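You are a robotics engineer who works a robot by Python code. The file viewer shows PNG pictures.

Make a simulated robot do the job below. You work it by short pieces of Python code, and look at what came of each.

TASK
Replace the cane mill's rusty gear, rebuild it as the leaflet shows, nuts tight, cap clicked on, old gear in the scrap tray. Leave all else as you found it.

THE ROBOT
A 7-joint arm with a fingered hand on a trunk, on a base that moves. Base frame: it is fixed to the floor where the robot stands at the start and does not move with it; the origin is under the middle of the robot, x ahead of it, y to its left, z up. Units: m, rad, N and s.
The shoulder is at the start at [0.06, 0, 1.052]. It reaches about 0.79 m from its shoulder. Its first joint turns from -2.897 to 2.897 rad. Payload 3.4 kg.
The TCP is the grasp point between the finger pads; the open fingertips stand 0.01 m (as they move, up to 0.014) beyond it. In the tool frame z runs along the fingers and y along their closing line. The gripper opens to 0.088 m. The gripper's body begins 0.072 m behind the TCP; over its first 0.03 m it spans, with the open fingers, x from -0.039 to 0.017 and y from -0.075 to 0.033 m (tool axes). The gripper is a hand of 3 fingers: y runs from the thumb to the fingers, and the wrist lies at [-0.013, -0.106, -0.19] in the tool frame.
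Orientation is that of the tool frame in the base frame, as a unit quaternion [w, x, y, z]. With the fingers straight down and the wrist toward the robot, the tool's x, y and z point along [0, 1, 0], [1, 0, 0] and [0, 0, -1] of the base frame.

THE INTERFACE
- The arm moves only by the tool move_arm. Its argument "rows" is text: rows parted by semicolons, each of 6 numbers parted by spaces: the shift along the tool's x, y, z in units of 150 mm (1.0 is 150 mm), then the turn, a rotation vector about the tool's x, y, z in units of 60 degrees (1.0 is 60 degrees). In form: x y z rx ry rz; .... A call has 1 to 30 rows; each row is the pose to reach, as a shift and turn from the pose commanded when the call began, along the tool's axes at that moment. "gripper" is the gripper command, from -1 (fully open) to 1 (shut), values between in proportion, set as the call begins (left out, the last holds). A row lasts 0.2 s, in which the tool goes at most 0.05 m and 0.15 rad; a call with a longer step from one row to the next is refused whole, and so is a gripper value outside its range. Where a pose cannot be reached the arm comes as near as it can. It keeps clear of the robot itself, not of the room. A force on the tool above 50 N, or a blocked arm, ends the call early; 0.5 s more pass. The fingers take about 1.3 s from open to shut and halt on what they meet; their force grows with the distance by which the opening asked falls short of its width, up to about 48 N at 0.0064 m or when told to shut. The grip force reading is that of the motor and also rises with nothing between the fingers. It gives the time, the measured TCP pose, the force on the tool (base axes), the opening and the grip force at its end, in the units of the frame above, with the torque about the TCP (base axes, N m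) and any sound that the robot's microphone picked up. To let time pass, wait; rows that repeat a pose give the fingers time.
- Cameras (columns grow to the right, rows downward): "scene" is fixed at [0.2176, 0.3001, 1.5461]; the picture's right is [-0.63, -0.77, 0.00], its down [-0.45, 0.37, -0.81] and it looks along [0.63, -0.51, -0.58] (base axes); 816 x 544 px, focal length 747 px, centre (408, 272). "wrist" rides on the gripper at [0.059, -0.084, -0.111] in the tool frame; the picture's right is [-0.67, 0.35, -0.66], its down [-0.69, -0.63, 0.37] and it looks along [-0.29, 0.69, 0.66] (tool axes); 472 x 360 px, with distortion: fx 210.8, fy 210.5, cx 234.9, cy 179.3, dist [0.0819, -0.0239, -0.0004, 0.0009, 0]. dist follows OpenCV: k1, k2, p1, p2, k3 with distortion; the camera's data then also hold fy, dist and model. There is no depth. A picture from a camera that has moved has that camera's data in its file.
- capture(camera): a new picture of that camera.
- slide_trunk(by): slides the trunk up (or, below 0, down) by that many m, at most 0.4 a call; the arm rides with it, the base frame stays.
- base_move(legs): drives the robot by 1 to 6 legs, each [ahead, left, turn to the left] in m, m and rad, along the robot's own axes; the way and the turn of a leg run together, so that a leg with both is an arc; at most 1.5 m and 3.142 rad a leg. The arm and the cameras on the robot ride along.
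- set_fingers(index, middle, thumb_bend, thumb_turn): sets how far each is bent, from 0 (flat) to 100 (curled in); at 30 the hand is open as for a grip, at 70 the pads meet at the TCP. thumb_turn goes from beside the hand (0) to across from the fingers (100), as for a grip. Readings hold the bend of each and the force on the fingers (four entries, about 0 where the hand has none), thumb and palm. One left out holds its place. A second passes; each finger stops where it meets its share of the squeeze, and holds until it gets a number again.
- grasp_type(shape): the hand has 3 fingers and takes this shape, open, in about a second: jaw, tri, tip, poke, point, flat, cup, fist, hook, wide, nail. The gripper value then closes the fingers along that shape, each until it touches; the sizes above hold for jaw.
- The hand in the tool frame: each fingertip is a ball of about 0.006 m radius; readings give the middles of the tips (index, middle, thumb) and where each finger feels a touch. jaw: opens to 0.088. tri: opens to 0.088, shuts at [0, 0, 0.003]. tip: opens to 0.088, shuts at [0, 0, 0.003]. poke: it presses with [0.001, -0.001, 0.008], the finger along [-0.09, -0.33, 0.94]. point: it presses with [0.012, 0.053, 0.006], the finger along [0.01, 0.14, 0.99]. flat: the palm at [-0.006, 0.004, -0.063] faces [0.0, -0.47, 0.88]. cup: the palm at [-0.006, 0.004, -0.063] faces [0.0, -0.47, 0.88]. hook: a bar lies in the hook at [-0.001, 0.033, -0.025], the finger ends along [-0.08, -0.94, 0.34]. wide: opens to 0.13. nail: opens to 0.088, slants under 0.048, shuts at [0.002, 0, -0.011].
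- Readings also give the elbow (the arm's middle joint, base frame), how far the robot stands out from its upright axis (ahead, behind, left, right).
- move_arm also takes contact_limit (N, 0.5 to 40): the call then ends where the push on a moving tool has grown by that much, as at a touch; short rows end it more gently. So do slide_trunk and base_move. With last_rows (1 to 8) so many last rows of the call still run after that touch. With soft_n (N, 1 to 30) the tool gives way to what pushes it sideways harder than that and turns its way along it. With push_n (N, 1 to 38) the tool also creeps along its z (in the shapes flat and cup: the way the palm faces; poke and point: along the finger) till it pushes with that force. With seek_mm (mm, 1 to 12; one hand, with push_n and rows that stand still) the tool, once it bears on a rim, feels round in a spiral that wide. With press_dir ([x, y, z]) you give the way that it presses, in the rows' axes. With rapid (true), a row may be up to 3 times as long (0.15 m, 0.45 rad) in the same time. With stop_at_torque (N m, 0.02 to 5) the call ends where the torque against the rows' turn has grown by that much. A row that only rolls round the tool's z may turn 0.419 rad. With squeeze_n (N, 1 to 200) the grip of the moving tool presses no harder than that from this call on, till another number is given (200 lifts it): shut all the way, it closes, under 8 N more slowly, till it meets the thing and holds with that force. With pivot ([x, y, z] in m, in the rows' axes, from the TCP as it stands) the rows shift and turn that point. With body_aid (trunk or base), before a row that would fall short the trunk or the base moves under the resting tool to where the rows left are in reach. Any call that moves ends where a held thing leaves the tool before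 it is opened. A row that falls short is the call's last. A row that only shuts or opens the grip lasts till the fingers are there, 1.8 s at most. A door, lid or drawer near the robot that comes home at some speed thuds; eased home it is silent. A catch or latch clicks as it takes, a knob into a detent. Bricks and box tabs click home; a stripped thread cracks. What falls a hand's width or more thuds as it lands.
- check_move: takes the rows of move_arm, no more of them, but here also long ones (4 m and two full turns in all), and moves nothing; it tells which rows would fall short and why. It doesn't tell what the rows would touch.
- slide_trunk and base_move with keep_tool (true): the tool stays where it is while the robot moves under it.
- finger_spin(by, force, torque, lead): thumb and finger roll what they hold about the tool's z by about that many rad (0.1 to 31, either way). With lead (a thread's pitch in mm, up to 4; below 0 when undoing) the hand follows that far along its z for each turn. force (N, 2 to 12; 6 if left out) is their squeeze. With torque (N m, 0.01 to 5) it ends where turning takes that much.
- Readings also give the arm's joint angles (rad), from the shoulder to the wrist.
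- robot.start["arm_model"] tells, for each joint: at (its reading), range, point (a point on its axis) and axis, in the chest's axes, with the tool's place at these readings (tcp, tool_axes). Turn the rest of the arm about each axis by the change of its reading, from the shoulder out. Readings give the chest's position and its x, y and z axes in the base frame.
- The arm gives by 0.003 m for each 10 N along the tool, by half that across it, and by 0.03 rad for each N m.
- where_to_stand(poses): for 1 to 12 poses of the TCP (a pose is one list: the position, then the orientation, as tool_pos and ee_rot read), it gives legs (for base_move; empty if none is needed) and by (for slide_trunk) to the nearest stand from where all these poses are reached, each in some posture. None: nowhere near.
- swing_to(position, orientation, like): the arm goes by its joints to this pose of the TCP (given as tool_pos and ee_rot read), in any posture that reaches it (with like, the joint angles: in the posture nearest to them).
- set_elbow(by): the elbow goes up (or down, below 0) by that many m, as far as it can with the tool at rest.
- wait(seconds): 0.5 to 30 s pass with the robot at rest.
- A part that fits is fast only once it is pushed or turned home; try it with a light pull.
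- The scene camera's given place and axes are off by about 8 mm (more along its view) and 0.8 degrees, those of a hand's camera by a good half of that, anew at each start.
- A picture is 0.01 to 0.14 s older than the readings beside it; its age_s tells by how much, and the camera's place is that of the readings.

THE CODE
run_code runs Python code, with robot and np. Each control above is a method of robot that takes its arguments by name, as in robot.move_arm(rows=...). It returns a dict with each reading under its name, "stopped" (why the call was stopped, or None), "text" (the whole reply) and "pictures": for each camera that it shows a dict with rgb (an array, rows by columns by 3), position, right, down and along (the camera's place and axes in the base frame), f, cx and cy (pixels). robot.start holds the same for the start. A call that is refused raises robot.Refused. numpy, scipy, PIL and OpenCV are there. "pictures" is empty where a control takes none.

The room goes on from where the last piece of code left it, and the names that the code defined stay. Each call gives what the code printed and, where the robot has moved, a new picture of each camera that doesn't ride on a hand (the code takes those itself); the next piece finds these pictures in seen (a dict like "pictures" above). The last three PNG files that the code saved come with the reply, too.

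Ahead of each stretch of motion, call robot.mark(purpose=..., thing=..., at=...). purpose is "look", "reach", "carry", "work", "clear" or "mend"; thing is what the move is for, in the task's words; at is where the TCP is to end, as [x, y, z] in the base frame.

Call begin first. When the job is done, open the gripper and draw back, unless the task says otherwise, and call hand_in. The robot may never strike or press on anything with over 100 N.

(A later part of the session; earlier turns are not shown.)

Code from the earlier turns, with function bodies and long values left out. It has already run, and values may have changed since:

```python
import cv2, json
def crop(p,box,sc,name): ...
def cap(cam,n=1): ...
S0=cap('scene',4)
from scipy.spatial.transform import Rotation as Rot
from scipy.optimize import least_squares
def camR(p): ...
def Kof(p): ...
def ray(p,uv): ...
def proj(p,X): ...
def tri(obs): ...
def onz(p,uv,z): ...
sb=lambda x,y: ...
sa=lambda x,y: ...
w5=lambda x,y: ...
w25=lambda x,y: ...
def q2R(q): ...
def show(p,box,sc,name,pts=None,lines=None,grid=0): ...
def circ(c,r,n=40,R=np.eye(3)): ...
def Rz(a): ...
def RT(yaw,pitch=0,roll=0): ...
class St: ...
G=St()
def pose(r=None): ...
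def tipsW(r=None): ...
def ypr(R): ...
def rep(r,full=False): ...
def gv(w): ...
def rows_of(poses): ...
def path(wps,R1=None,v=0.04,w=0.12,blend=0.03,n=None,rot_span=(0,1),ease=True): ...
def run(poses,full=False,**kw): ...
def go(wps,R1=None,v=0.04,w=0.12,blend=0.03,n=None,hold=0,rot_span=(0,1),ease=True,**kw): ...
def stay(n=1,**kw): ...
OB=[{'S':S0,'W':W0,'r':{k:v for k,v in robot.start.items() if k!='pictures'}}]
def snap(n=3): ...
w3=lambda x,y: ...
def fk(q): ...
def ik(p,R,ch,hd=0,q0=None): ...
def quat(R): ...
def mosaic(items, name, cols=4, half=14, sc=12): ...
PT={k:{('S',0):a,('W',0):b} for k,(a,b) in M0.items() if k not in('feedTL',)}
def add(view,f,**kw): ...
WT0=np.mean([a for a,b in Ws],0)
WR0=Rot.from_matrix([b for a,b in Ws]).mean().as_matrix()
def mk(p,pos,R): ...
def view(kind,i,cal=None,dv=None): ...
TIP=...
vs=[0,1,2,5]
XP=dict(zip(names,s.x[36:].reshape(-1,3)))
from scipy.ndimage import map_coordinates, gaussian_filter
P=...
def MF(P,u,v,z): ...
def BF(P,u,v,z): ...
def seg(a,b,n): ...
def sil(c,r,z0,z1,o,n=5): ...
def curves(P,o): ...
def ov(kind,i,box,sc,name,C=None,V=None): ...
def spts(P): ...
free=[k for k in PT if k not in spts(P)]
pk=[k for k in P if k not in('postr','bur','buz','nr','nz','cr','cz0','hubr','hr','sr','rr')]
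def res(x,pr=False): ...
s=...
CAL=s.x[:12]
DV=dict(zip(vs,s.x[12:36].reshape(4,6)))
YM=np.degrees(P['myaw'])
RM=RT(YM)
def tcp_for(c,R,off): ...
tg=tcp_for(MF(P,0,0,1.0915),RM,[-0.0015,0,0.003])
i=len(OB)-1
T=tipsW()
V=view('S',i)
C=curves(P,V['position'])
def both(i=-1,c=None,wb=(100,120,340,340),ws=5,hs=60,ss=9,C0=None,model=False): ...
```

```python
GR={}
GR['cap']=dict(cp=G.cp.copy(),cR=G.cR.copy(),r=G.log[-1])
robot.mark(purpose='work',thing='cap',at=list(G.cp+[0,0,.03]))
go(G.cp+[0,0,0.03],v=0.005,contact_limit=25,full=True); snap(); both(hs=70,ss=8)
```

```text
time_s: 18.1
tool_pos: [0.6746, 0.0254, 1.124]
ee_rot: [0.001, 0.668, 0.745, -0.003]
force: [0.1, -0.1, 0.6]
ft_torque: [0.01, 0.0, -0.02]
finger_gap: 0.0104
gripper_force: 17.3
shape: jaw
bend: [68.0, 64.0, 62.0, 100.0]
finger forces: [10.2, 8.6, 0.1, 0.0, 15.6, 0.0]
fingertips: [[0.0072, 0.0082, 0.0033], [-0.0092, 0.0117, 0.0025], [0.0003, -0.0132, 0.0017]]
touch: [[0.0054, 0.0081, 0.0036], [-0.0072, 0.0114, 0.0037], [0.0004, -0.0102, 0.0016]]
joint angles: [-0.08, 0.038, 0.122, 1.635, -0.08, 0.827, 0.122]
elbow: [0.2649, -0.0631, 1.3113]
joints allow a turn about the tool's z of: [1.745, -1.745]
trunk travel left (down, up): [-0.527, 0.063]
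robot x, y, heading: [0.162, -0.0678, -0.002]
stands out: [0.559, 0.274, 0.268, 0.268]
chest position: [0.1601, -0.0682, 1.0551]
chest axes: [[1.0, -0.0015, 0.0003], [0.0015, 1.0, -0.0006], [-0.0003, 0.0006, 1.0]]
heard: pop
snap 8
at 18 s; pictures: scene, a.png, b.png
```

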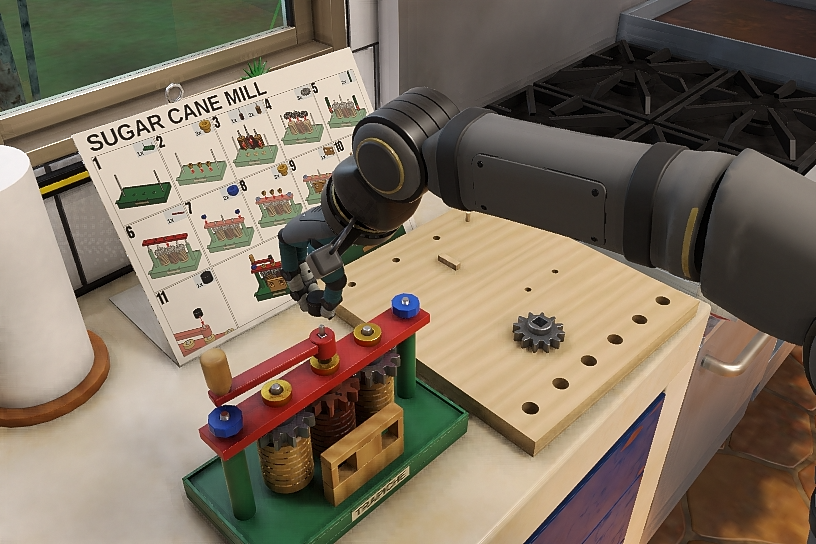

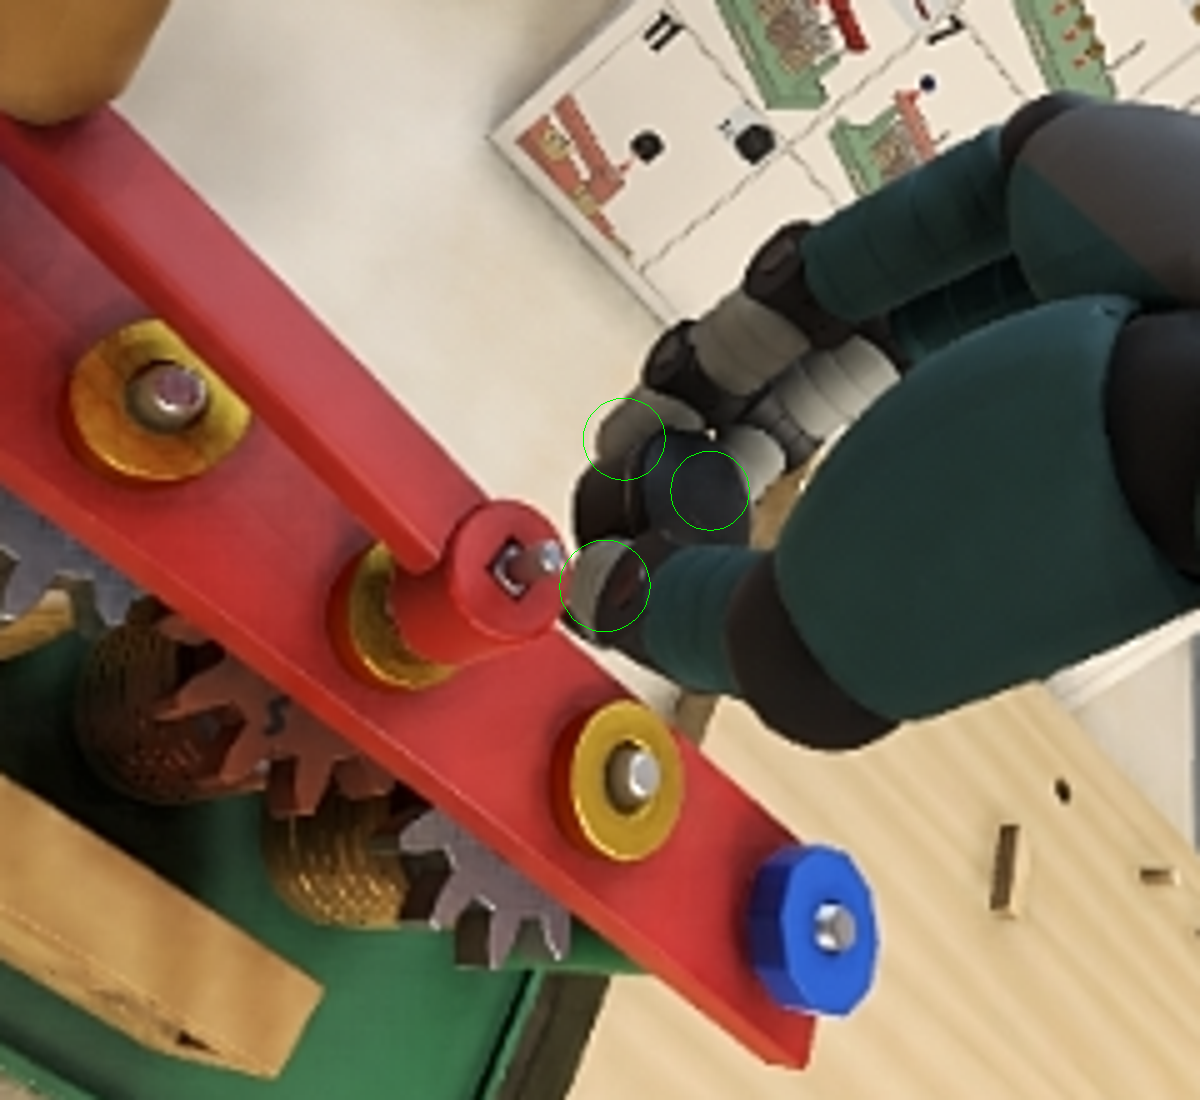

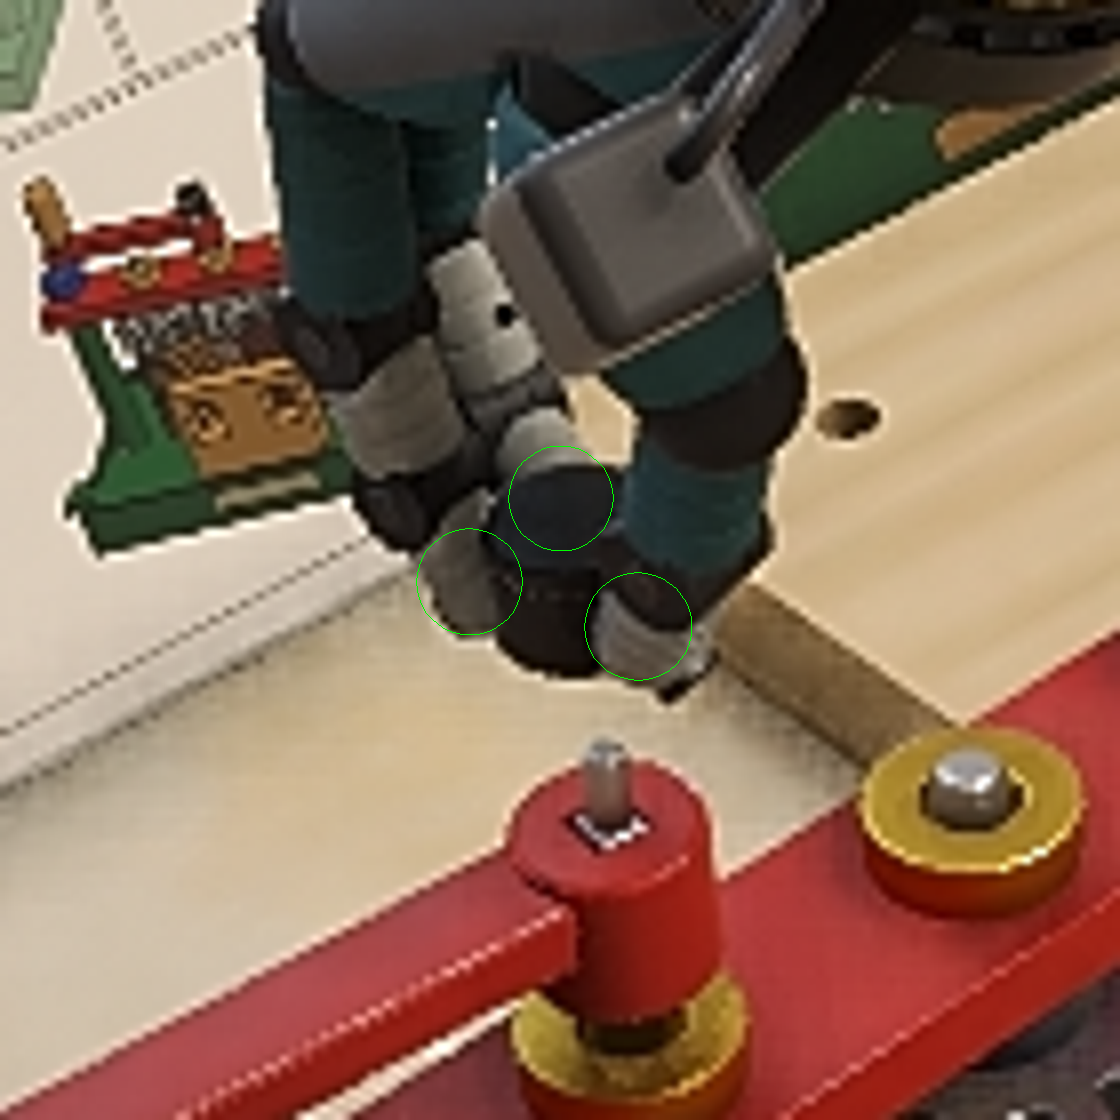

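```python
SV=view('S',5)
def toB(X):
    X=np.array(X); c,s=np.cos(P['byaw']),np.sin(P['byaw']); d=X[:2]-[P['bx'],P['by']]; return np.array([c*d[0]+s*d[1],-s*d[0]+c*d[1],X[2]])
def toM(X):
    X=np.array(X); c,s=np.cos(P['myaw']),np.sin(P['myaw']); d=X[:2]-[P['mx'],P['my']]; return np.array([c*d[0]+s*d[1],-s*d[0]+c*d[1],X[2]])
print('gear',toB(onz(SV,sa(815,482),P['bz']+.022)),'rib',toB(onz(SV,sa(530,306),P['bz'])),toB(onz(SV,sa(470,275),P['bz'])))
tg=BF(P,0.06,0.0,P['bz']+0.0115)
robot.mark(purpose='carry',thing='cap',at=list(tg))
go([[0.66,-0.10,1.135],tg+[0,0,0.15],tg+[0,0,0.007]],RT(0),blend=0.06,squeeze_n=10); snap()
go(tg+[0,0,-0.004],v=0.004,ease=False,contact_limit=2.5,full=True); snap(); both()
```

```text
gear [ 0.0715 -0.1044  0.9458] rib [ 0.238  -0.1314  0.9238] [ 0.2707 -0.1294  0.9238]
t 21.2 p [ 0.6412 -0.178   0.9431] rpy [-0.08  0.24 -0.24] cmd-p(mm) [-0.1  0.4 -0.8] F [-0.2, -0.8, -0.5] T [-0.02, -0.01, 0.02] gap 0.0124 gf 6.5 ff [3.6, 4.6, 0.0, 0.1, 6.3, 0.0]   {'touch': [[0.005, 0.0074, 0.0028], [-0.007, 0.0088, 0.003], [-0.0002, -0.0104, 0.0029]], "joints allow a turn about the tool's z of": [0.0, -2.967]}
snap 9
time_s: 22.5
tool_pos: [0.6416, -0.1777, 0.9351]
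ee_rot: [0.0, 0.709, 0.705, -0.002]
force: [0.1, -0.1, 1.3]
ft_torque: [0.0, -0.01, 0.01]
finger_gap: 0.0133
gripper_force: 7.8
shape: jaw
bend: [67.0, 65.0, 62.0, 100.0]
finger forces: [5.1, 5.7, 0.1, 0.0, 6.9, 0.1]
fingertips: [[0.0055, 0.009, 0.0033], [-0.0091, 0.0121, 0.0027], [-0.0001, -0.0144, 0.0016]]
touch: [[0.0058, 0.0073, 0.0051], [-0.007, 0.0088, 0.0023], [0.0, -0.0098, 0.002]]
joint angles: [0.255, 0.182, -0.119, 2.103, 0.775, 0.337, -1.031]
elbow: [0.2991, -0.092, 1.3064]
joints allow a turn about the tool's z of: [0.0, -2.967]
trunk travel left (down, up): [-0.527, 0.063]
robot x, y, heading: [0.162, -0.0678, -0.002]
stands out: [0.526, 0.274, 0.268, 0.268]
chest position: [0.16, -0.0686, 1.0551]
chest axes: [[1.0, -0.0015, 0.0004], [0.0015, 1.0, -0.0003], [-0.0004, 0.0003, 1.0]]
stopped in row 3: the force on the tool changed by as much as was asked; the commanded pose now lies on the row's line, as far along as the tool got
snap 10
at 22 s; pictures: scene, a.png, b.png
```

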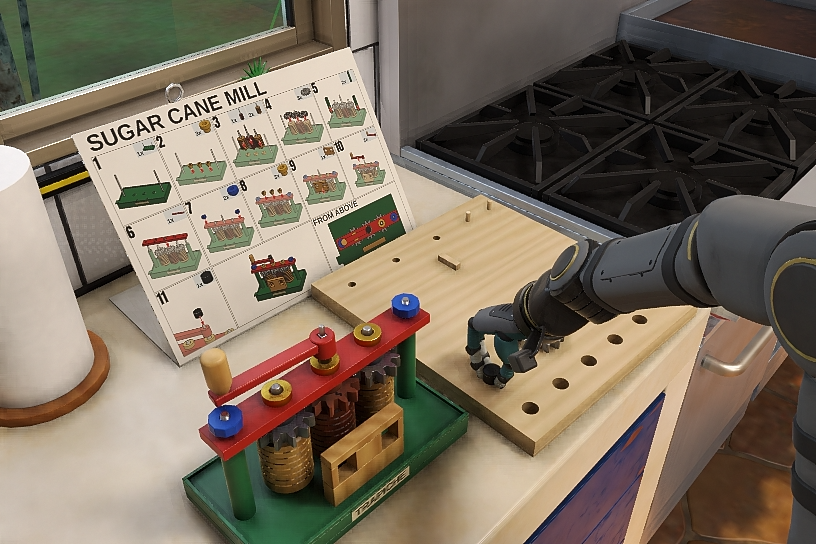

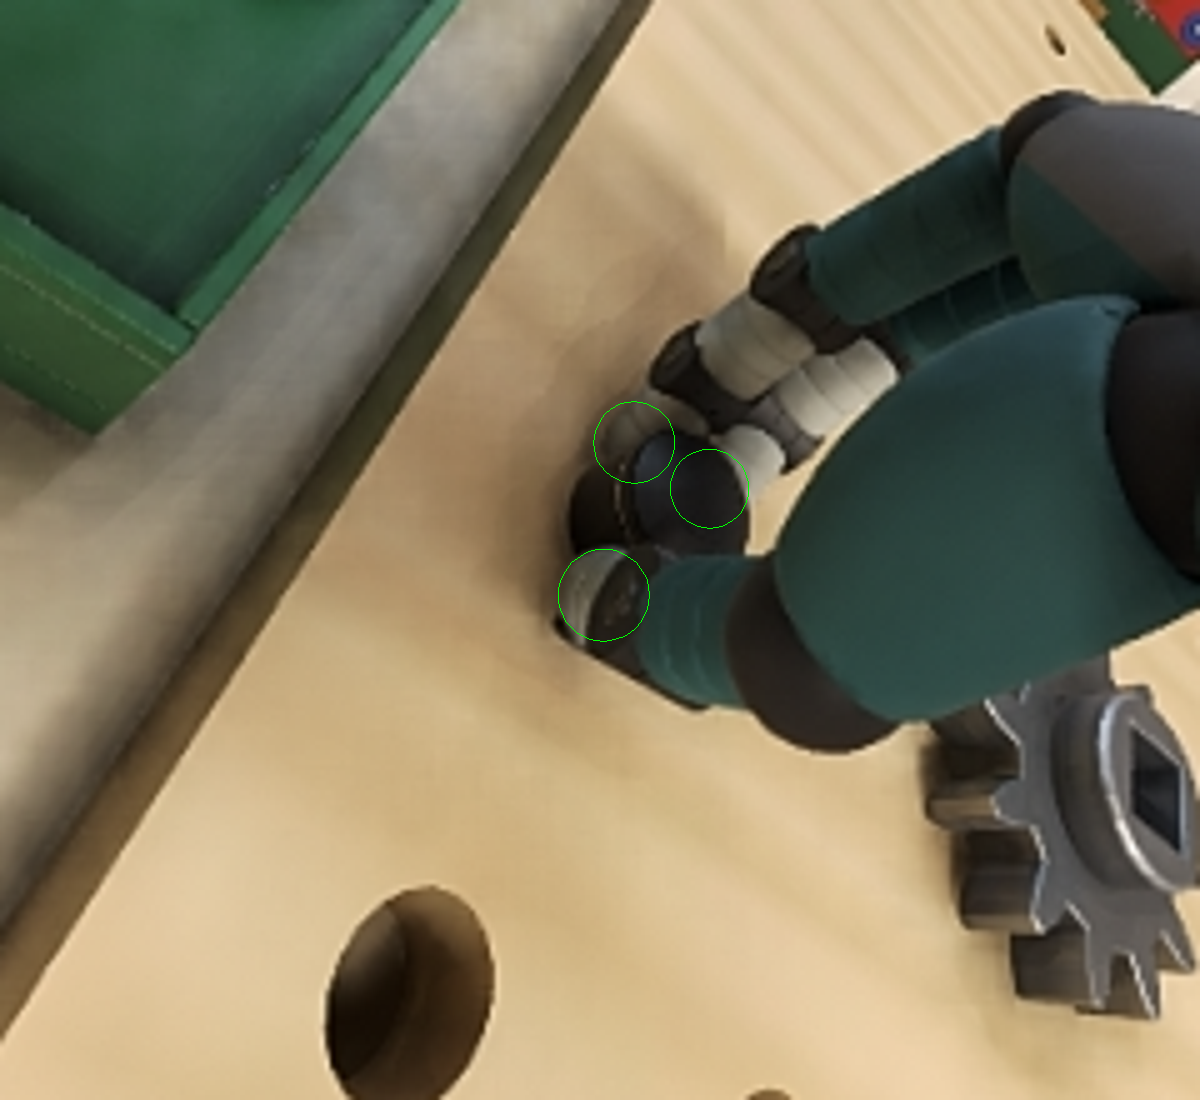

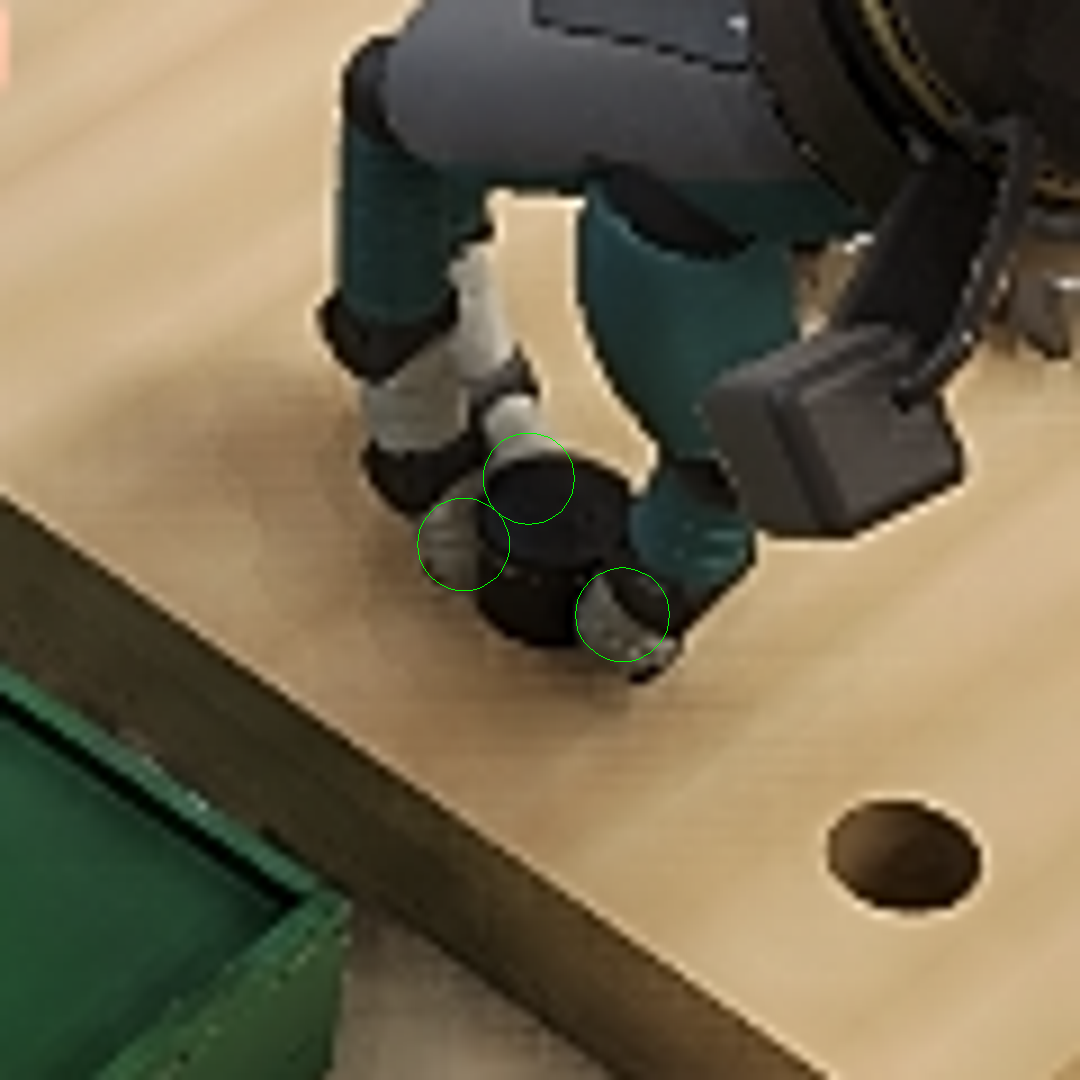

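```python
print(repr(G.r['stopped']),[k for k in G.r.keys()])
def run(poses,full=False,**kw):
    p0,R0=G.cp.copy(),G.cR.copy()
    r=robot.move_arm(rows=rows_of(poses),**kw); pm,Rm=pose(r)
    if r['stopped'] or 'stopped in row' in r['text'] or 'out of reach' in r['text']:
        pts=[(p0,R0)]+list(poses); best=None
        for (a,Ra),(b,Rb) in zip(pts[:-1],pts[1:]):
            rv=Rot.from_matrix(Ra.T@Rb).as_rotvec(); d=np.r_[b-a,.05*rv]; e=np.r_[pm-a,.05*Rot.from_matrix(Ra.T@Rm).as_rotvec()]
            t=np.clip(d@e/max(d@d,1e-14),0,1); c=np.linalg.norm(e-t*d)
            if best is None or c<best[0]: best=(c,a+t*(b-a),Ra@Rot.from_rotvec(t*rv).as_matrix())
        G.cp,G.cR=best[1:]
    else: G.cp,G.cR=poses[-1]
    if 'push_n' in kw:
        ax=G.cR[:,2]; G.cp=G.cp+ax*((pm-G.cp)@ax)
    if 'soft_n' in kw or 'seek_mm' in kw: G.cp=pm
    return rep(r,full)
G.cp=np.r_[tg[:2],G.r['tool_pos'][2]]; G.cR=RT(0)
GR['cap_park']=dict(cp=G.cp.copy(),cR=G.cR.copy())
CK=dict(a=np.radians(-6.),hz0=1.060,hz1=1.082,hr=.012,az0=1.069,az1=1.078,aw=.007,aL=.113,hd=.106,hdr=.010,hdz=1.119,u=0.,v=0.)
def crank_curves(K,o,T=None):
    c,s=np.cos(K['a']),np.sin(K['a']); m=lambda u,v,z: MF(P,K['u']+c*u-s*v,K['v']+s*u+c*v,z); C={}
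    C['h1']=circ(m(0,0,K['hz1']),K['hr']); C['h0']=circ(m(0,0,K['hz0']),K['hr'])
    w=K['aw']
    for z in('az0','az1'): C[z]=np.array([m(-w,.01,K[z]),m(-w,K['aL'],K[z]),m(w,K['aL'],K[z]),m(w,.01,K[z])])
    C['hd']=circ(m(0,K['hd'],K['hdz']-.005),K['hdr']); C['pin']=circ(m(0,0,1.094),.0025)
    return C
V=view('S',10); ov('S',10,(190,310,360,440),8,'a.png',crank_curves(CK,V['position']))
V=view('W',8); ov('W',8,(20,40,260,290),5,'b.png',crank_curves(CK,V['position']))
```

```text
"stopped in row 3: the force on the tool changed by as much as was asked; the commanded pose now lies on the row's line, as far along as the tool got" ['stopped', 'text', 'time_s', 'tool_pos', 'ee_rot', 'force', 'ft_torque', 'finger_gap', 'gripper_force', 'shape', 'bend', 'finger forces', 'fingertips', 'touch', 'joint angles', 'elbow', "joints allow a turn about the tool's z of", 'trunk travel left (down, up)', 'robot x, y, heading', 'stands out', 'chest position', 'chest axes', 'stopped in row 3', 'pictures']
at 22 s; pictures: a.png, b.png
```

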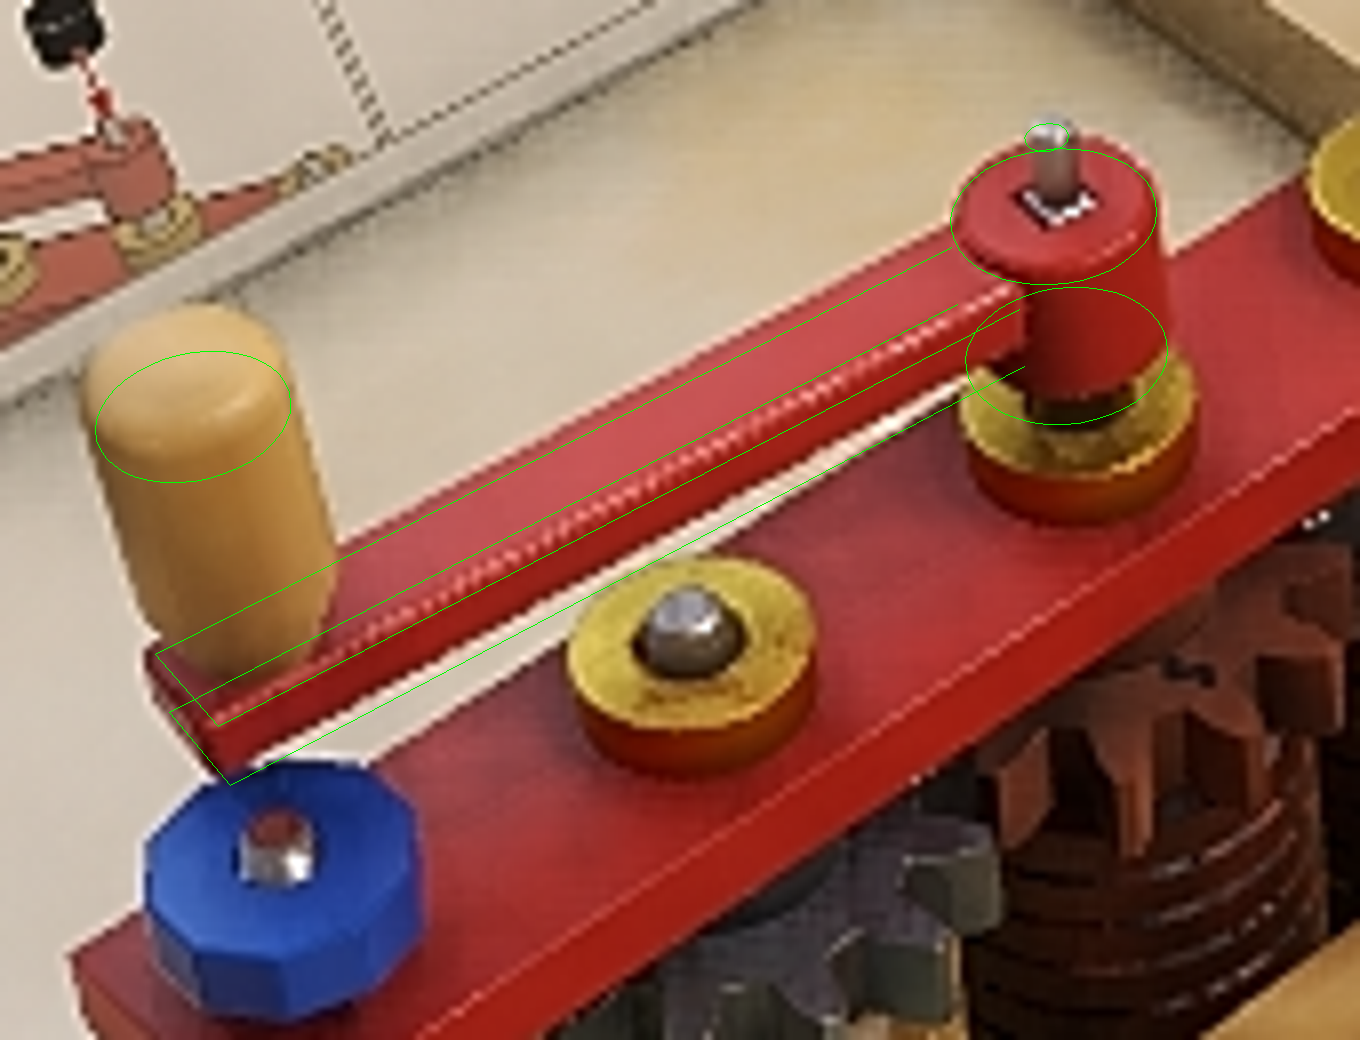

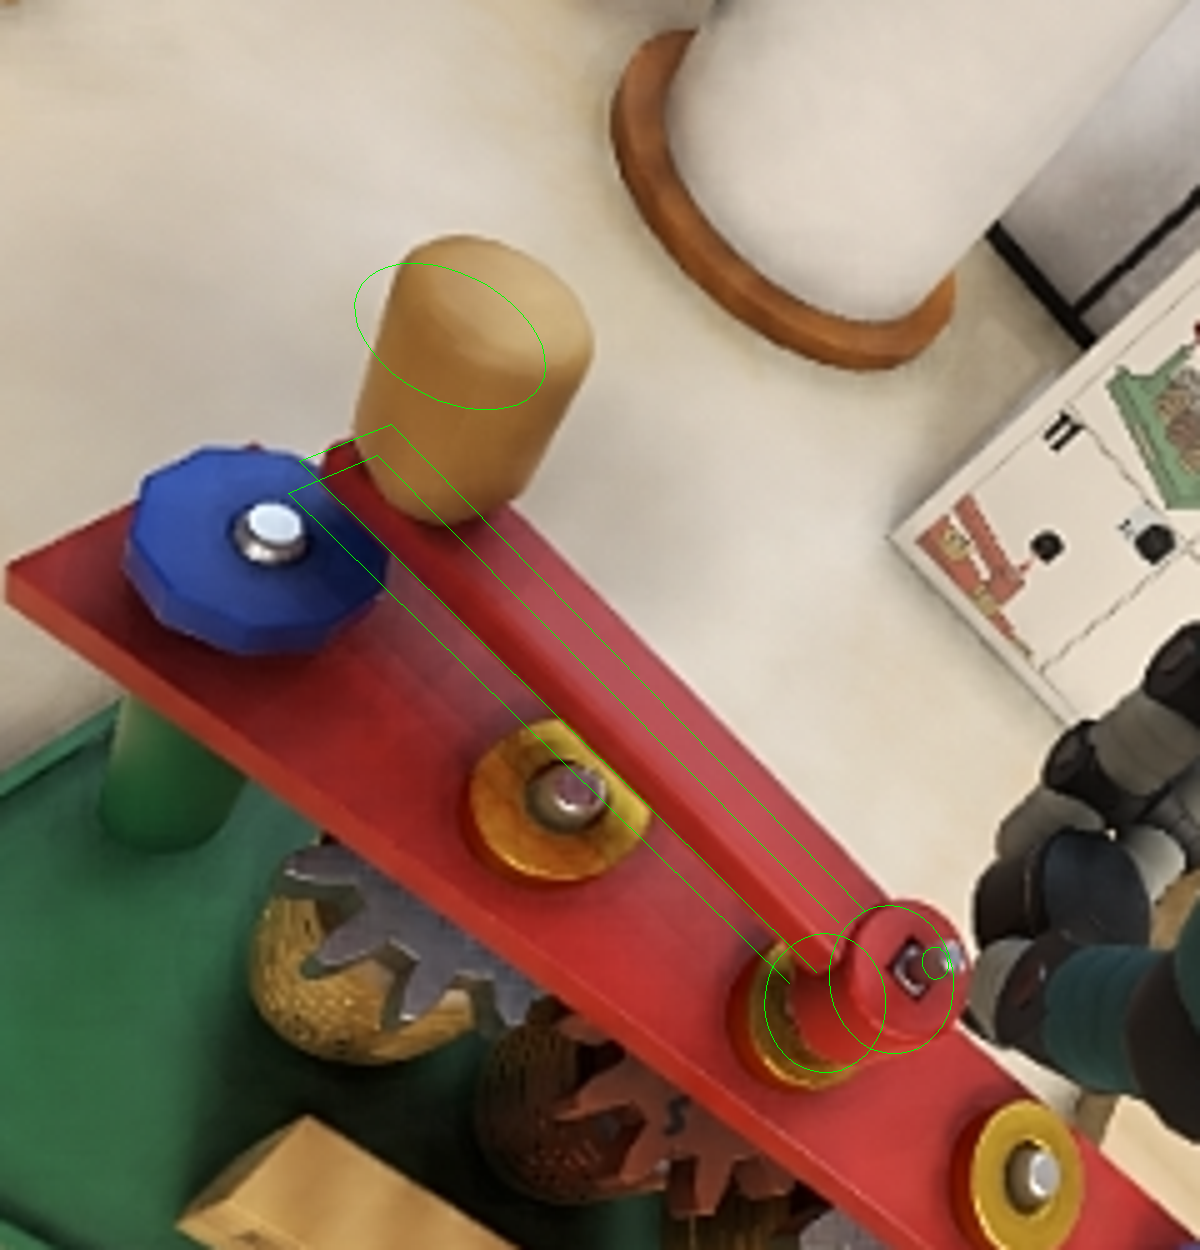

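```python
def fkpose(r):
    a,b,_=fk(np.array(r['joint angles'])); A=np.array(r['chest axes']).T; return np.array(r['chest position'])+A@a, A@b
for i,o in enumerate(OB):
    p,R=pose(o['r']); W=o['W']; Rc=camR(W)@WR0.T; pc=np.array(W['position'])-Rc@WT0; pf,Rf=fkpose(o['r'])
    print(i,p,'cam',((pc-p)*1000).round(1),(Rot.from_matrix(Rc@R.T).as_rotvec()*1000).round(1),'fk',((pf-p)*1000).round(1),(Rot.from_matrix(Rf@R.T).as_rotvec()*1000).round(1))
for k in range(4):
    w=robot.capture(camera='wrist')['pictures']['wrist']; print(w['position'],w['along'])
```

```text
0 [ 0.4498 -0.0753  1.2253] cam [ 0.4  1.2 -1. ] [-3.4 -2.2 -0.1] fk [ 0.   0.8 -0.6] [-1.7 -1.9  1.9]
1 [ 0.5752 -0.0251  1.193 ] cam [-0.1 -0.   0.5] [0.8 0.7 0.7] fk [0.5 1.  1.3] [ 0.9 -0.1  1.6]
2 [0.6559 0.0099 1.1547] cam [ 0.3 -0.8  0.7] [ 1.4 -0.3  0.9] fk [ 1.9 -0.8  0.6] [2.4 1.5 0.9]
3 [0.6571 0.0094 1.1564] cam [ 0.8 -0.1 -0.7] [ 0.8 -0.   0.3] fk [ 1.1 -1.  -0.6] [-0.6 -0.8 -0.2]
4 [0.6573 0.0085 1.1571] cam [ 0.3  0.7 -0.6] [1.2 2.7 1. ] fk [ 0.5 -0.4 -0.4] [0.9 3.9 0.3]
5 [0.6203 0.0057 1.164 ] cam [-1.5 -1.1  1.2] [-1.  -0.6 -2.8] fk [-0.3 -0.9  2.9] [-0.7  2.1 -0.3]
6 [0.6739 0.0239 1.093 ] cam [ 0.5 -0.7  1. ] [3.3 0.2 0.6] fk [0.5 0.2 3.6] [3.  0.6 0.3]
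7 [0.6741 0.0241 1.0929] cam [ 0.5 -0.8  1. ] [2.3 0.7 1. ] fk [ 0.7 -0.3  3.5] [ 1.7  1.  -0.5]
8 [0.6746 0.0254 1.124 ] cam [-1.2 -0.3 -0.8] [0.3 1.3 0.9] fk [-0.5 -0.3  2.8] [ 4.  -1.9  2.1]
9 [ 0.6412 -0.178   0.9431] cam [-0.3  0.1 -0.1] [ 1.3 -0.8 -2.2] fk [-0.  -0.7  1.3] [ 0.1  0.7 -1.4]
10 [ 0.6416 -0.1777  0.9351] cam [-0.1  0.8 -0.3] [2.3 0.3 0.2] fk [-0.6 -1.4  2.8] [ 3.1  1.  -2.1]
[ 0.5575 -0.1187  1.0454] [ 0.6908 -0.2892 -0.6628]
[ 0.5575 -0.1187  1.0454] [ 0.6908 -0.2892 -0.6628]
[ 0.5575 -0.1187  1.0454] [ 0.6908 -0.2892 -0.6628]
[ 0.5575 -0.1187  1.0454] [ 0.6908 -0.2892 -0.6628]
at 22 s; pictures: none, as the robot has not moved
```

```python
from matplotlib.path import Path as MPath
HAND=MPath(np.array([(680,560),(700,490),(790,440),(930,400),(1100,435),(1420,600),(1420,1085),(1245,1085),(1245,1015),(1025,750),(850,845),(800,875),(690,905),(555,890),(560,800),(580,740),(640,640)])/3.)
def pbest(i):
    o=OB[i]; p,R=pose(o['r']); W=o['W']; Rc=camR(W)@WR0.T; Rm=Rot.from_matrix([R,Rc]).mean().as_matrix(); pc=np.array(W['position'])-Rm@WT0; return (p+pc)/2,Rm
def view(kind,i,cal=None,dv=None):
    cal=CAL if cal is None else cal; o=OB[i]; i=i%len(OB)
    if kind=='S': return mk(o['S'],np.array(S0['position'])+cal[:3],Rot.from_rotvec(cal[3:6]).as_matrix()@camR(S0))
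    if 'pb' not in o: o['pb']=pbest(i)
    p,R=o['pb']; dv=DV.get(i) if dv is None else dv
    if dv is not None: p=p+dv[:3]; R=Rot.from_rotvec(dv[3:]).as_matrix()@R
    return mk(o['W'],p+R@(WT0+cal[6:9]),R@Rot.from_rotvec(cal[9:12]).as_matrix()@WR0)
DV={}
def occ(X,o,prims):
    d=o-X; L=np.linalg.norm(d,axis=1); d=d/L[:,None]; hid=np.zeros(len(X),bool); e=0.0025
    for pr in prims:
        if pr[0]=='box':
            _,c,yaw,lo,hi=pr; R=Rot.from_euler('z',yaw).as_matrix(); a=(X-c)@R; b=d@R; b=np.where(abs(b)<1e-9,1e-9,b)
            t1=(np.array(lo)-a)/b; t2=(np.array(hi)-a)/b; tn=np.minimum(t1,t2).max(1); tf=np.maximum(t1,t2).min(1)
        else:
            _,c,r,z0,z1=pr; a=X[:,:2]-c[:2]; b=d[:,:2]; A=(b*b).sum(1); B=(a*b).sum(1); D=B*B-A*((a*a).sum(1)-r*r); sq=np.sqrt(np.maximum(D,0))
            t1=(z0-X[:,2])/d[:,2]; t2=(z1-X[:,2])/d[:,2]; tn=np.maximum((-B-sq)/A,np.minimum(t1,t2)); tf=np.minimum((-B+sq)/A,np.maximum(t1,t2)); tf=np.where(D>0,tf,-1)
        hid|=(tf>np.maximum(tn,0)+e)&(tf>0.006)
    return hid
def prims(P,has):
    c=MF(P,0,0,0); y=P['myaw']; m=lambda v:MF(P,0,v,0); L=[]
    L+=[('box',c,y,(P['baF'],-P['baL'],P['z0']),(P['baB'],P['baL'],P['baz']-.003)),('box',c,y,(P['fx0'],-P['fL'],.92),(P['fx1'],P['fL'],P['fz']))]
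    L+=[('box',BF(P,0,0,0),P['byaw'],(P['boF'],P['boR'],P['z0']),(P['boB'],P['boL'],P['bz']))]
    for s in(1,-1): L+=[('cyl',m(s*P['ps']),P['postr'],.92,P['bz0'])]
    for s in(1,0,-1): L+=[('cyl',m(s*P['pr']),.028,.93,1.0),('cyl',m(s*P['pr']),.034,1.0,1.018),('cyl',m(s*P['pr']),.006,1.0,P['shz'])]
    if 'bar' in has: L+=[('box',c,y,(-P['bW'],-P['bL'],P['bz0']),(P['bW'],P['bL'],P['bz1']))]
    for s in(1,0,-1):
        if 'bu%d'%s in has: L+=[('cyl',m(s*P['pr']),P['bur'],P['bz1'],P['buz'])]
    for s in(1,-1):
        if 'nut%d'%s in has: L+=[('cyl',m(s*P['ps']),P['nr']+.001,P['bz1'],P['nz'])]
    if 'crank' in has: L+=[('cyl',c,.013,1.06,1.086),('box',c,y,(-.011,0,1.068),(.02,.117,1.083)),('cyl',MF(P,.005,.105,0),.018,1.08,1.124)]
    if 'cap' in has: L+=[('cyl',c,P['cr'],1.08,P['cz1'])]
    return L
_gc={}
def grad(V):
    k=id(V['rgb'])
    if k not in _gc: _gc[k]=(V['rgb'],np.stack([gaussian_filter(np.sqrt(V['rgb'][...,c].astype(float)+10)*16,0.5) for c in range(3)]))
    return _gc[k][1]
def match(V,C,pr,rng=2.,kind='W',mask=None,thr=6):
    im=grad(V); H,Wd=im.shape[1:]; out=[]; ts=np.arange(-rng-.5,rng+.501,.25)
    for k,X in C.items():
        uv=proj(V,X); tg=np.gradient(uv,axis=0); nn=np.stack([-tg[:,1],tg[:,0]],1); nn/=np.linalg.norm(nn,axis=1)[:,None]+1e-9
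        cc=(X-V['position'])@camR(V); ok=(cc[:,2]>.02)&(np.hypot(cc[:,0],cc[:,1])<1.5*cc[:,2])&(uv[:,0]>4)&(uv[:,0]<Wd-4)&(uv[:,1]>4)&(uv[:,1]<H-4)
        if pr: ok&=~occ(X,np.array(V['position']),pr)
        if kind=='W': ok&=~HAND.contains_points(uv)
        if mask is not None: ok&=~mask(uv,k)
        for j in np.where(ok)[0]:
            S=uv[j]+ts[:,None]*nn[j]; v=np.stack([map_coordinates(im[c],[S[:,1]-.5,S[:,0]-.5],order=1,mode='nearest') for c in range(3)],1)
            g=np.linalg.norm(v[4:]-v[:-4],axis=1); tt=ts[2:-2]; gw=g*np.exp(-.5*(tt/(rng*1.1))**2); a=int(np.argmax(gw))
            while 0<a<len(g)-1 and max(g[a-1],g[a+1])>g[a]: a+=1 if g[a+1]>g[a-1] else -1
            if 0<a<len(g)-1 and g[a]>thr:
                lo,hi=max(a-3,0),min(a+4,len(g)); w=np.maximum(g[lo:hi]-.7*g[a],0); t=(w*tt[lo:hi]).sum()/w.sum()
                out.append((k,j,uv[j]+t*nn[j],nn[j],min(g[a]/30,1)))
    return out
def pack(ms): return ([(m[0],m[1]) for m in ms],np.array([m[2] for m in ms]),np.array([m[3] for m in ms]),np.array([m[4] for m in ms]))
def eres(V,C,pk_):
    if not len(pk_[0]): return np.zeros(0)
    X=np.array([C[k][j] for k,j in pk_[0]]); return ((proj(V,X)-pk_[1])*pk_[2]).sum(1)*pk_[3]
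ALL={'bar','bu1','bu0','bu-1','nut1','nut-1','crank','cap'}
HAS={i:set(ALL) for i in range(8)}; HAS.update({i:ALL-{'cap'} for i in (8,9,10)})
def cv_(P,o,has):
    C=curves(P,o); C.pop('baE1');C.pop('baE-1');C.pop('boL0');C.pop('baB')
    for k in list(C):
        if (k.startswith('cap') and 'cap' not in has) or (k.startswith('bar') and 'bar' not in has) or (k.startswith(('bu','nut')) and k not in has): C.pop(k)
    return C
P['nz']=1.058;P['nr']=.015;P['buz']=1.0525;P['bz0']=1.033
def bundle(vw,keys,its=(2.5,2,1.5),fitcal=True):
    global CAL
    wi=[i for k,i in vw if k=='W']
    for rng in its:
        Ms={}
        for k,i in vw:
            V=view(k,i); C=cv_(P,V['position'],HAS[i]); mask=(lambda uv,n:(uv[:,0]>535)&(uv[:,1]<262)|(uv[:,0]>645)&(uv[:,1]<340)) if (k,i)==('S',0) else None
            Ms[k,i]=pack(match(V,C,prims(P,HAS[i]),rng,k,mask))
        x0=np.r_[CAL,np.ravel([DV.get(i,np.zeros(6)) for i in wi]),[P[k] for k in keys]]; nd=12+6*len(wi); Pk0=x0[nd:].copy()
        def res(x):
            cal=x[:12] if fitcal else CAL; dv=dict(zip(wi,x[12:nd].reshape(-1,6))); Q=dict(P); Q.update(zip(keys,x[nd:])); out=[]
            for k,i in vw:
                V=view(k,i,cal,dv.get(i)); r=eres(V,curves(Q,V['position']),Ms[k,i])/0.35; out.append(np.sign(r)*np.sqrt(np.log1p(r*r))*(0.7 if k=='S' else .5))
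            for c,i,j,uv in TIP: out.append((proj(view(c,i,cal,dv.get(i,np.zeros(6))),OB[i].get('pb',pose(OB[i]['r']))[0]+(dv[i][:3] if i in dv else 0)+OB[i].get('pb',pose(OB[i]['r']))[1]@np.array(OB[i]['r']['fingertips'][j]))[0]-uv)/1.5)
            out+=[x[:12]/np.r_[[.006]*3,[.01]*3,[.003]*3,[.006]*3],(x[12:nd].reshape(-1,6)/np.r_[[.0004]*3,[.0012]*3]).ravel(),(x[nd:]-Pk0)/.004]
            return np.concatenate(out)
        s=least_squares(res,x0,x_scale=0.001,max_nfev=12)
        if fitcal: CAL=s.x[:12]
        DV.update(zip(wi,s.x[12:nd].reshape(-1,6))); P.update(zip(keys,s.x[nd:])); print(rng,s.cost,{v:len(m[0]) for v,m in Ms.items()})
    print(CAL); print({i:(DV[i]*1000).round(1).tolist() for i in wi}); print({k:round(float(v),4) for k,v in P.items()})
TIP=[t for t in TIP if not(t[2]==2)]+[('W',6,0,(100+689/5,120+349/5)),('W',6,1,(100+750/5,120+404/5)),('S',6,0,(250+362/8,260+472/8)),('S',6,1,(250+456/8,260+413/8))]
import time; t=time.time()
keys=[k for k in P if k not in('hubr','stz','shz','fzb','cz0')]
bundle([('S',0)]+[('W',i) for i in(0,1,2,5,6,8,9,10)],keys); print(time.time()-t)
ov('S',0,(170,260,490,544),4.5,'a.png'); ov('W',8,(0,60,340,360),4,'b.png'); ov('W',9,(0,0,472,360),3,'c.png')
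```

```text
Traceback (most recent call last):
  File "code17", line 2, in <module>
    from matplotlib.path import Path as MPath
ModuleNotFoundError: No module named 'matplotlib'
at 22 s; pictures: none, as the robot has not moved
```

```python
class MPath:
    def __init__(s,p): s.p=np.float32(p)
    def contains_points(s,uv): return np.array([cv2.pointPolygonTest(s.p,(float(np.clip(a,-1e4,1e4)),float(np.clip(b,-1e4,1e4))),False)>=0 for a,b in uv])
HAND=MPath(np.array([(680,560),(700,490),(790,440),(930,400),(1100,435),(1420,600),(1420,1085),(1245,1085),(1245,1015),(1025,750),(850,845),(800,875),(690,905),(555,890),(560,800),(580,740),(640,640)])/3.)
def pbest(i):
    o=OB[i]; p,R=pose(o['r']); W=o['W']; Rc=camR(W)@WR0.T; Rm=Rot.from_matrix([R,Rc]).mean().as_matrix(); pc=np.array(W['position'])-Rm@WT0; return (p+pc)/2,Rm
DV={}
def tpose(i,dv=None):
    i=i%len(OB); o=OB[i]
    if 'pb' not in o: o['pb']=pbest(i)
    p,R=o['pb']; dv=DV.get(i) if dv is None else dv
    if dv is not None: p=p+dv[:3]; R=Rot.from_rotvec(dv[3:]).as_matrix()@R
    return p,R
RS0=camR(S0)
def view(kind,i,cal=None,dv=None):
    cal=CAL if cal is None else cal; o=OB[i]
    if kind=='S': return mk(o['S'],np.array(S0['position'])+cal[:3],Rot.from_rotvec(cal[3:6]).as_matrix()@RS0)
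    p,R=tpose(i,dv)
    return mk(o['W'],p+R@(WT0+cal[6:9]),R@Rot.from_rotvec(cal[9:12]).as_matrix()@WR0)
def occ(X,o,prims):
    d=o-X; L=np.linalg.norm(d,axis=1); d=d/L[:,None]; hid=np.zeros(len(X),bool); e=0.0025
    for pr in prims:
        if pr[0]=='box':
            _,c,yaw,lo,hi=pr; R=Rot.from_euler('z',yaw).as_matrix(); a=(X-c)@R; b=d@R; b=np.where(abs(b)<1e-9,1e-9,b)
            t1=(np.array(lo)-a)/b; t2=(np.array(hi)-a)/b; tn=np.minimum(t1,t2).max(1); tf=np.maximum(t1,t2).min(1)
        else:
            _,c,r,z0,z1=pr; a=X[:,:2]-c[:2]; b=d[:,:2]; A=(b*b).sum(1); B=(a*b).sum(1); D=B*B-A*((a*a).sum(1)-r*r); sq=np.sqrt(np.maximum(D,0))
            t1=(z0-X[:,2])/d[:,2]; t2=(z1-X[:,2])/d[:,2]; tn=np.maximum((-B-sq)/A,np.minimum(t1,t2)); tf=np.minimum((-B+sq)/A,np.maximum(t1,t2)); tf=np.where(D>0,tf,-1)
        hid|=(tf>np.maximum(tn,0)+e)&(tf>0.006)
    return hid
def prims(P,has):
    c=MF(P,0,0,0); y=P['myaw']; m=lambda v:MF(P,0,v,0); L=[]
    L+=[('box',c,y,(P['baF'],-P['baL'],P['z0']),(P['baB'],P['baL'],P['baz']-.003)),('box',c,y,(P['fx0'],-P['fL'],.92),(P['fx1'],P['fL'],P['fz']))]
    L+=[('box',BF(P,0,0,0),P['byaw'],(P['boF'],P['boR'],P['z0']),(P['boB'],P['boL'],P['bz']))]
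    for s in(1,-1): L+=[('cyl',m(s*P['ps']),P['postr']-.0005,.92,P['bz0'])]
    for s in(1,0,-1): L+=[('cyl',m(s*P['pr']),.028,.93,1.0),('cyl',m(s*P['pr']),.034,1.0,1.018),('cyl',m(s*P['pr']),.006,1.0,P['shz'])]
    if 'bar' in has: L+=[('box',c,y,(-P['bW'],-P['bL'],P['bz0']),(P['bW'],P['bL'],P['bz1']))]
    for s in(1,0,-1):
        if 'bu%d'%s in has: L+=[('cyl',m(s*P['pr']),P['bur'],P['bz1'],P['buz'])]
    for s in(1,-1):
        if 'nut%d'%s in has: L+=[('cyl',m(s*P['ps']),P['nr']+.001,P['bz1'],P['nz'])]
    if 'crank' in has: L+=[('cyl',c,.013,1.06,1.086),('box',c,y,(-.011,0,1.068),(.02,.117,1.083)),('cyl',MF(P,.005,.105,0),.018,1.08,1.124)]
    if 'cap' in has: L+=[('cyl',c,P['cr']-.0005,1.08,P['cz1'])]
    return L
_gc={}
def grad(V):
    k=id(V['rgb'])
    if k not in _gc: _gc[k]=(V['rgb'],np.stack([gaussian_filter(np.sqrt(V['rgb'][...,c].astype(float)+10)*16,0.5) for c in range(3)]))
    return _gc[k][1]
def match(V,C,pr,rng=2.,kind='W',mask=None,thr=6):
    im=grad(V); H,Wd=im.shape[1:]; out=[]; ts=np.arange(-rng-.5,rng+.501,.25)
    for k,X in C.items():
        uv=proj(V,X); tg=np.gradient(uv,axis=0); nn=np.stack([-tg[:,1],tg[:,0]],1); nn/=np.linalg.norm(nn,axis=1)[:,None]+1e-9
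        cc=(X-V['position'])@camR(V); ok=(cc[:,2]>.02)&(np.hypot(cc[:,0],cc[:,1])<1.5*cc[:,2])&(uv[:,0]>4)&(uv[:,0]<Wd-4)&(uv[:,1]>4)&(uv[:,1]<H-4)
        if pr: ok&=~occ(X,np.array(V['position']),pr)
        if kind=='W': ok&=~HAND.contains_points(uv)
        if mask is not None: ok&=~mask(uv,k)
        for j in np.where(ok)[0]:
            S=uv[j]+ts[:,None]*nn[j]; v=np.stack([map_coordinates(im[c],[S[:,1]-.5,S[:,0]-.5],order=1,mode='nearest') for c in range(3)],1)
            g=np.linalg.norm(v[4:]-v[:-4],axis=1); tt=ts[2:-2]; gw=g*np.exp(-.5*(tt/(rng*1.1))**2); a=int(np.argmax(gw))
            while 0<a<len(g)-1 and max(g[a-1],g[a+1])>g[a]: a+=1 if g[a+1]>g[a-1] else -1
            if 0<a<len(g)-1 and g[a]>thr:
                lo,hi=max(a-3,0),min(a+4,len(g)); w=np.maximum(g[lo:hi]-.7*g[a],0); t=(w*tt[lo:hi]).sum()/w.sum()
                out.append((k,j,uv[j]+t*nn[j],nn[j],min(g[a]/30,1)))
    return out
def pack(ms): return ([(m[0],m[1]) for m in ms],np.array([m[2] for m in ms]),np.array([m[3] for m in ms]),np.array([m[4] for m in ms]))
def eres(V,C,pk_):
    if not len(pk_[0]): return np.zeros(0)
    X=np.array([C[k][j] for k,j in pk_[0]]); return ((proj(V,X)-pk_[1])*pk_[2]).sum(1)*pk_[3]
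ALL={'bar','bu1','bu0','bu-1','nut1','nut-1','crank','cap'}
HAS={i:set(ALL) for i in range(8)}; HAS.update({i:ALL-{'cap'} for i in (8,9,10)})
def cv_(P,o,has):
    C=curves(P,o); C.pop('baE1');C.pop('baE-1');C.pop('boL0');C.pop('baB')
    for k in list(C):
        if (k.startswith('cap') and 'cap' not in has) or (k.startswith('bar') and 'bar' not in has) or (k.startswith(('bu','nut')) and k not in has): C.pop(k)
    return C
P['nz']=1.058;P['nr']=.015;P['buz']=1.0525;P['bz0']=1.033
def bundle(vw,keys,its=(2.5,2,1.5),fitcal=True):
    global CAL
    wi=[i for k,i in vw if k=='W']
    for rng in its:
        Ms={}
        for k,i in vw:
            V=view(k,i); C=cv_(P,V['position'],HAS[i]); mask=(lambda uv,n:(uv[:,0]>535)&(uv[:,1]<262)|(uv[:,0]>645)&(uv[:,1]<340)) if (k,i)==('S',0) else None
            Ms[k,i]=pack(match(V,C,prims(P,HAS[i]),rng,k,mask))
        x0=np.r_[CAL,np.ravel([DV.get(i,np.zeros(6)) for i in wi]),[P[k] for k in keys]]; nd=12+6*len(wi); Pk0=x0[nd:].copy()
        def res(x):
            cal=x[:12] if fitcal else CAL; dv=dict(zip(wi,x[12:nd].reshape(-1,6))); Q=dict(P); Q.update(zip(keys,x[nd:])); out=[]
            for k,i in vw:
                V=view(k,i,cal,dv.get(i)); r=eres(V,curves(Q,V['position']),Ms[k,i])/0.35; out.append(np.sign(r)*np.sqrt(np.log1p(r*r))*(0.7 if k=='S' else .5))
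            for c,i,j,uv in TIP:
                p,R=tpose(i,dv.get(i)); out.append((proj(view(c,i,cal,dv.get(i)),p+R@np.array(OB[i]['r']['fingertips'][j]))[0]-uv)/1.5)
            out+=[x[:12]/np.r_[[.006]*3,[.01]*3,[.003]*3,[.006]*3],(x[12:nd].reshape(-1,6)/np.r_[[.0004]*3,[.0012]*3]).ravel(),(x[nd:]-Pk0)/.004]
            return np.concatenate(out)
        s=least_squares(res,x0,x_scale=0.001,max_nfev=8)
        if fitcal: CAL=s.x[:12]
        DV.update(zip(wi,s.x[12:nd].reshape(-1,6))); P.update(zip(keys,s.x[nd:])); print(rng,s.cost,{v:len(m[0]) for v,m in Ms.items()})
    print(CAL); print({i:(DV[i]*1000).round(1).tolist() for i in wi}); print({k:round(float(v),4) for k,v in P.items()})
TIP=[t for t in TIP if not(t[2]==2)]+[('W',6,0,(100+689/5,120+349/5)),('W',6,1,(100+750/5,120+404/5)),('S',6,0,(250+362/8,260+472/8)),('S',6,1,(250+456/8,260+413/8))]
import time; t=time.time()
keys=[k for k in P if k not in('hubr','stz','shz','fzb','cz0')]
bundle([('S',0)]+[('W',i) for i in(0,1,2,5,6,8,9,10)],keys,its=(2.5,1.5)); print(time.time()-t)
ov('S',0,(170,260,490,544),4.5,'a.png'); ov('W',8,(0,60,340,360),4,'b.png'); ov('W',9,(0,0,472,360),3,'c.png')
```

```text
2.5 200.84991229396607 {('S', 0): 577, ('W', 0): 459, ('W', 1): 396, ('W', 2): 275, ('W', 5): 296, ('W', 6): 213, ('W', 8): 223, ('W', 9): 117, ('W', 10): 126}
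1.5 150.43770495147584 {('S', 0): 576, ('W', 0): 465, ('W', 1): 394, ('W', 2): 257, ('W', 5): 295, ('W', 6): 245, ('W', 8): 256, ('W', 9): 147, ('W', 10): 141}
[-0.0048 -0.0056 -0.0016  0.0086  0.0049 -0.0008  0.0023  0.0007  0.0003 -0.0037  0.0039 -0.0026]
{0: [-0.1, -0.2, -0.6, -0.4, 0.5, -0.1], 1: [0.1, 0.4, 0.2, -0.1, -0.6, -0.1], 2: [0.5, -0.2, -0.0, 0.3, -0.8, 0.3], 5: [-0.0, -0.3, 0.1, 0.0, -0.2, 0.2], 6: [0.1, 0.9, 0.4, 0.5, 0.2, 0.3], 8: [-0.3, -0.3, -0.2, 0.6, 0.4, 0.1], 9: [0.1, 0.3, -0.4, -0.3, 0.7, 0.0], 10: [-0.3, -0.6, 0.5, -0.4, -0.1, -0.6]}
{'mx': 0.6748, 'my': 0.0228, 'myaw': 0.11, 'z0': 0.9014, 'pr': 0.0569, 'ps': 0.1118, 'bL': 0.1295, 'bW': 0.0188, 'bz1': 1.0437, 'bz0': 1.0321, 'baF': -0.0743, 'baB': 0.075, 'baL': 0.1345, 'baz': 0.9303, 'fx0': -0.0597, 'fx1': -0.0441, 'fL': 0.0477, 'fz': 0.9931, 'postr': 0.0107, 'bur': 0.0139, 'buz': 1.0529, 'nr': 0.0144, 'nz': 1.0598, 'cr': 0.0107, 'cz1': 1.0996, 'cz0': 1.0839, 'hubr': 0.0108, 'bx': 0.5815, 'by': -0.1822, 'byaw': 0.0775, 'hp': 0.0559, 'hr': 0.0096, 'bz': 0.9248, 'boF': -0.0351, 'boB': 0.3559, 'boL': 0.0351, 'boR': -0.315, 's1u': 0.1398, 's1v': -0.1699, 's2v': -0.2296, 'sr': 0.0041, 'r1u': 0.3152, 'r1v': -0.0051, 'rp': 0.0828, 'rr': 0.0053, 'stz': 1.0628, 'shz': 1.0576, 'fzb': 0.9307}
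73.5744788646698
at 22 s; pictures: a.png, b.png, c.png
```

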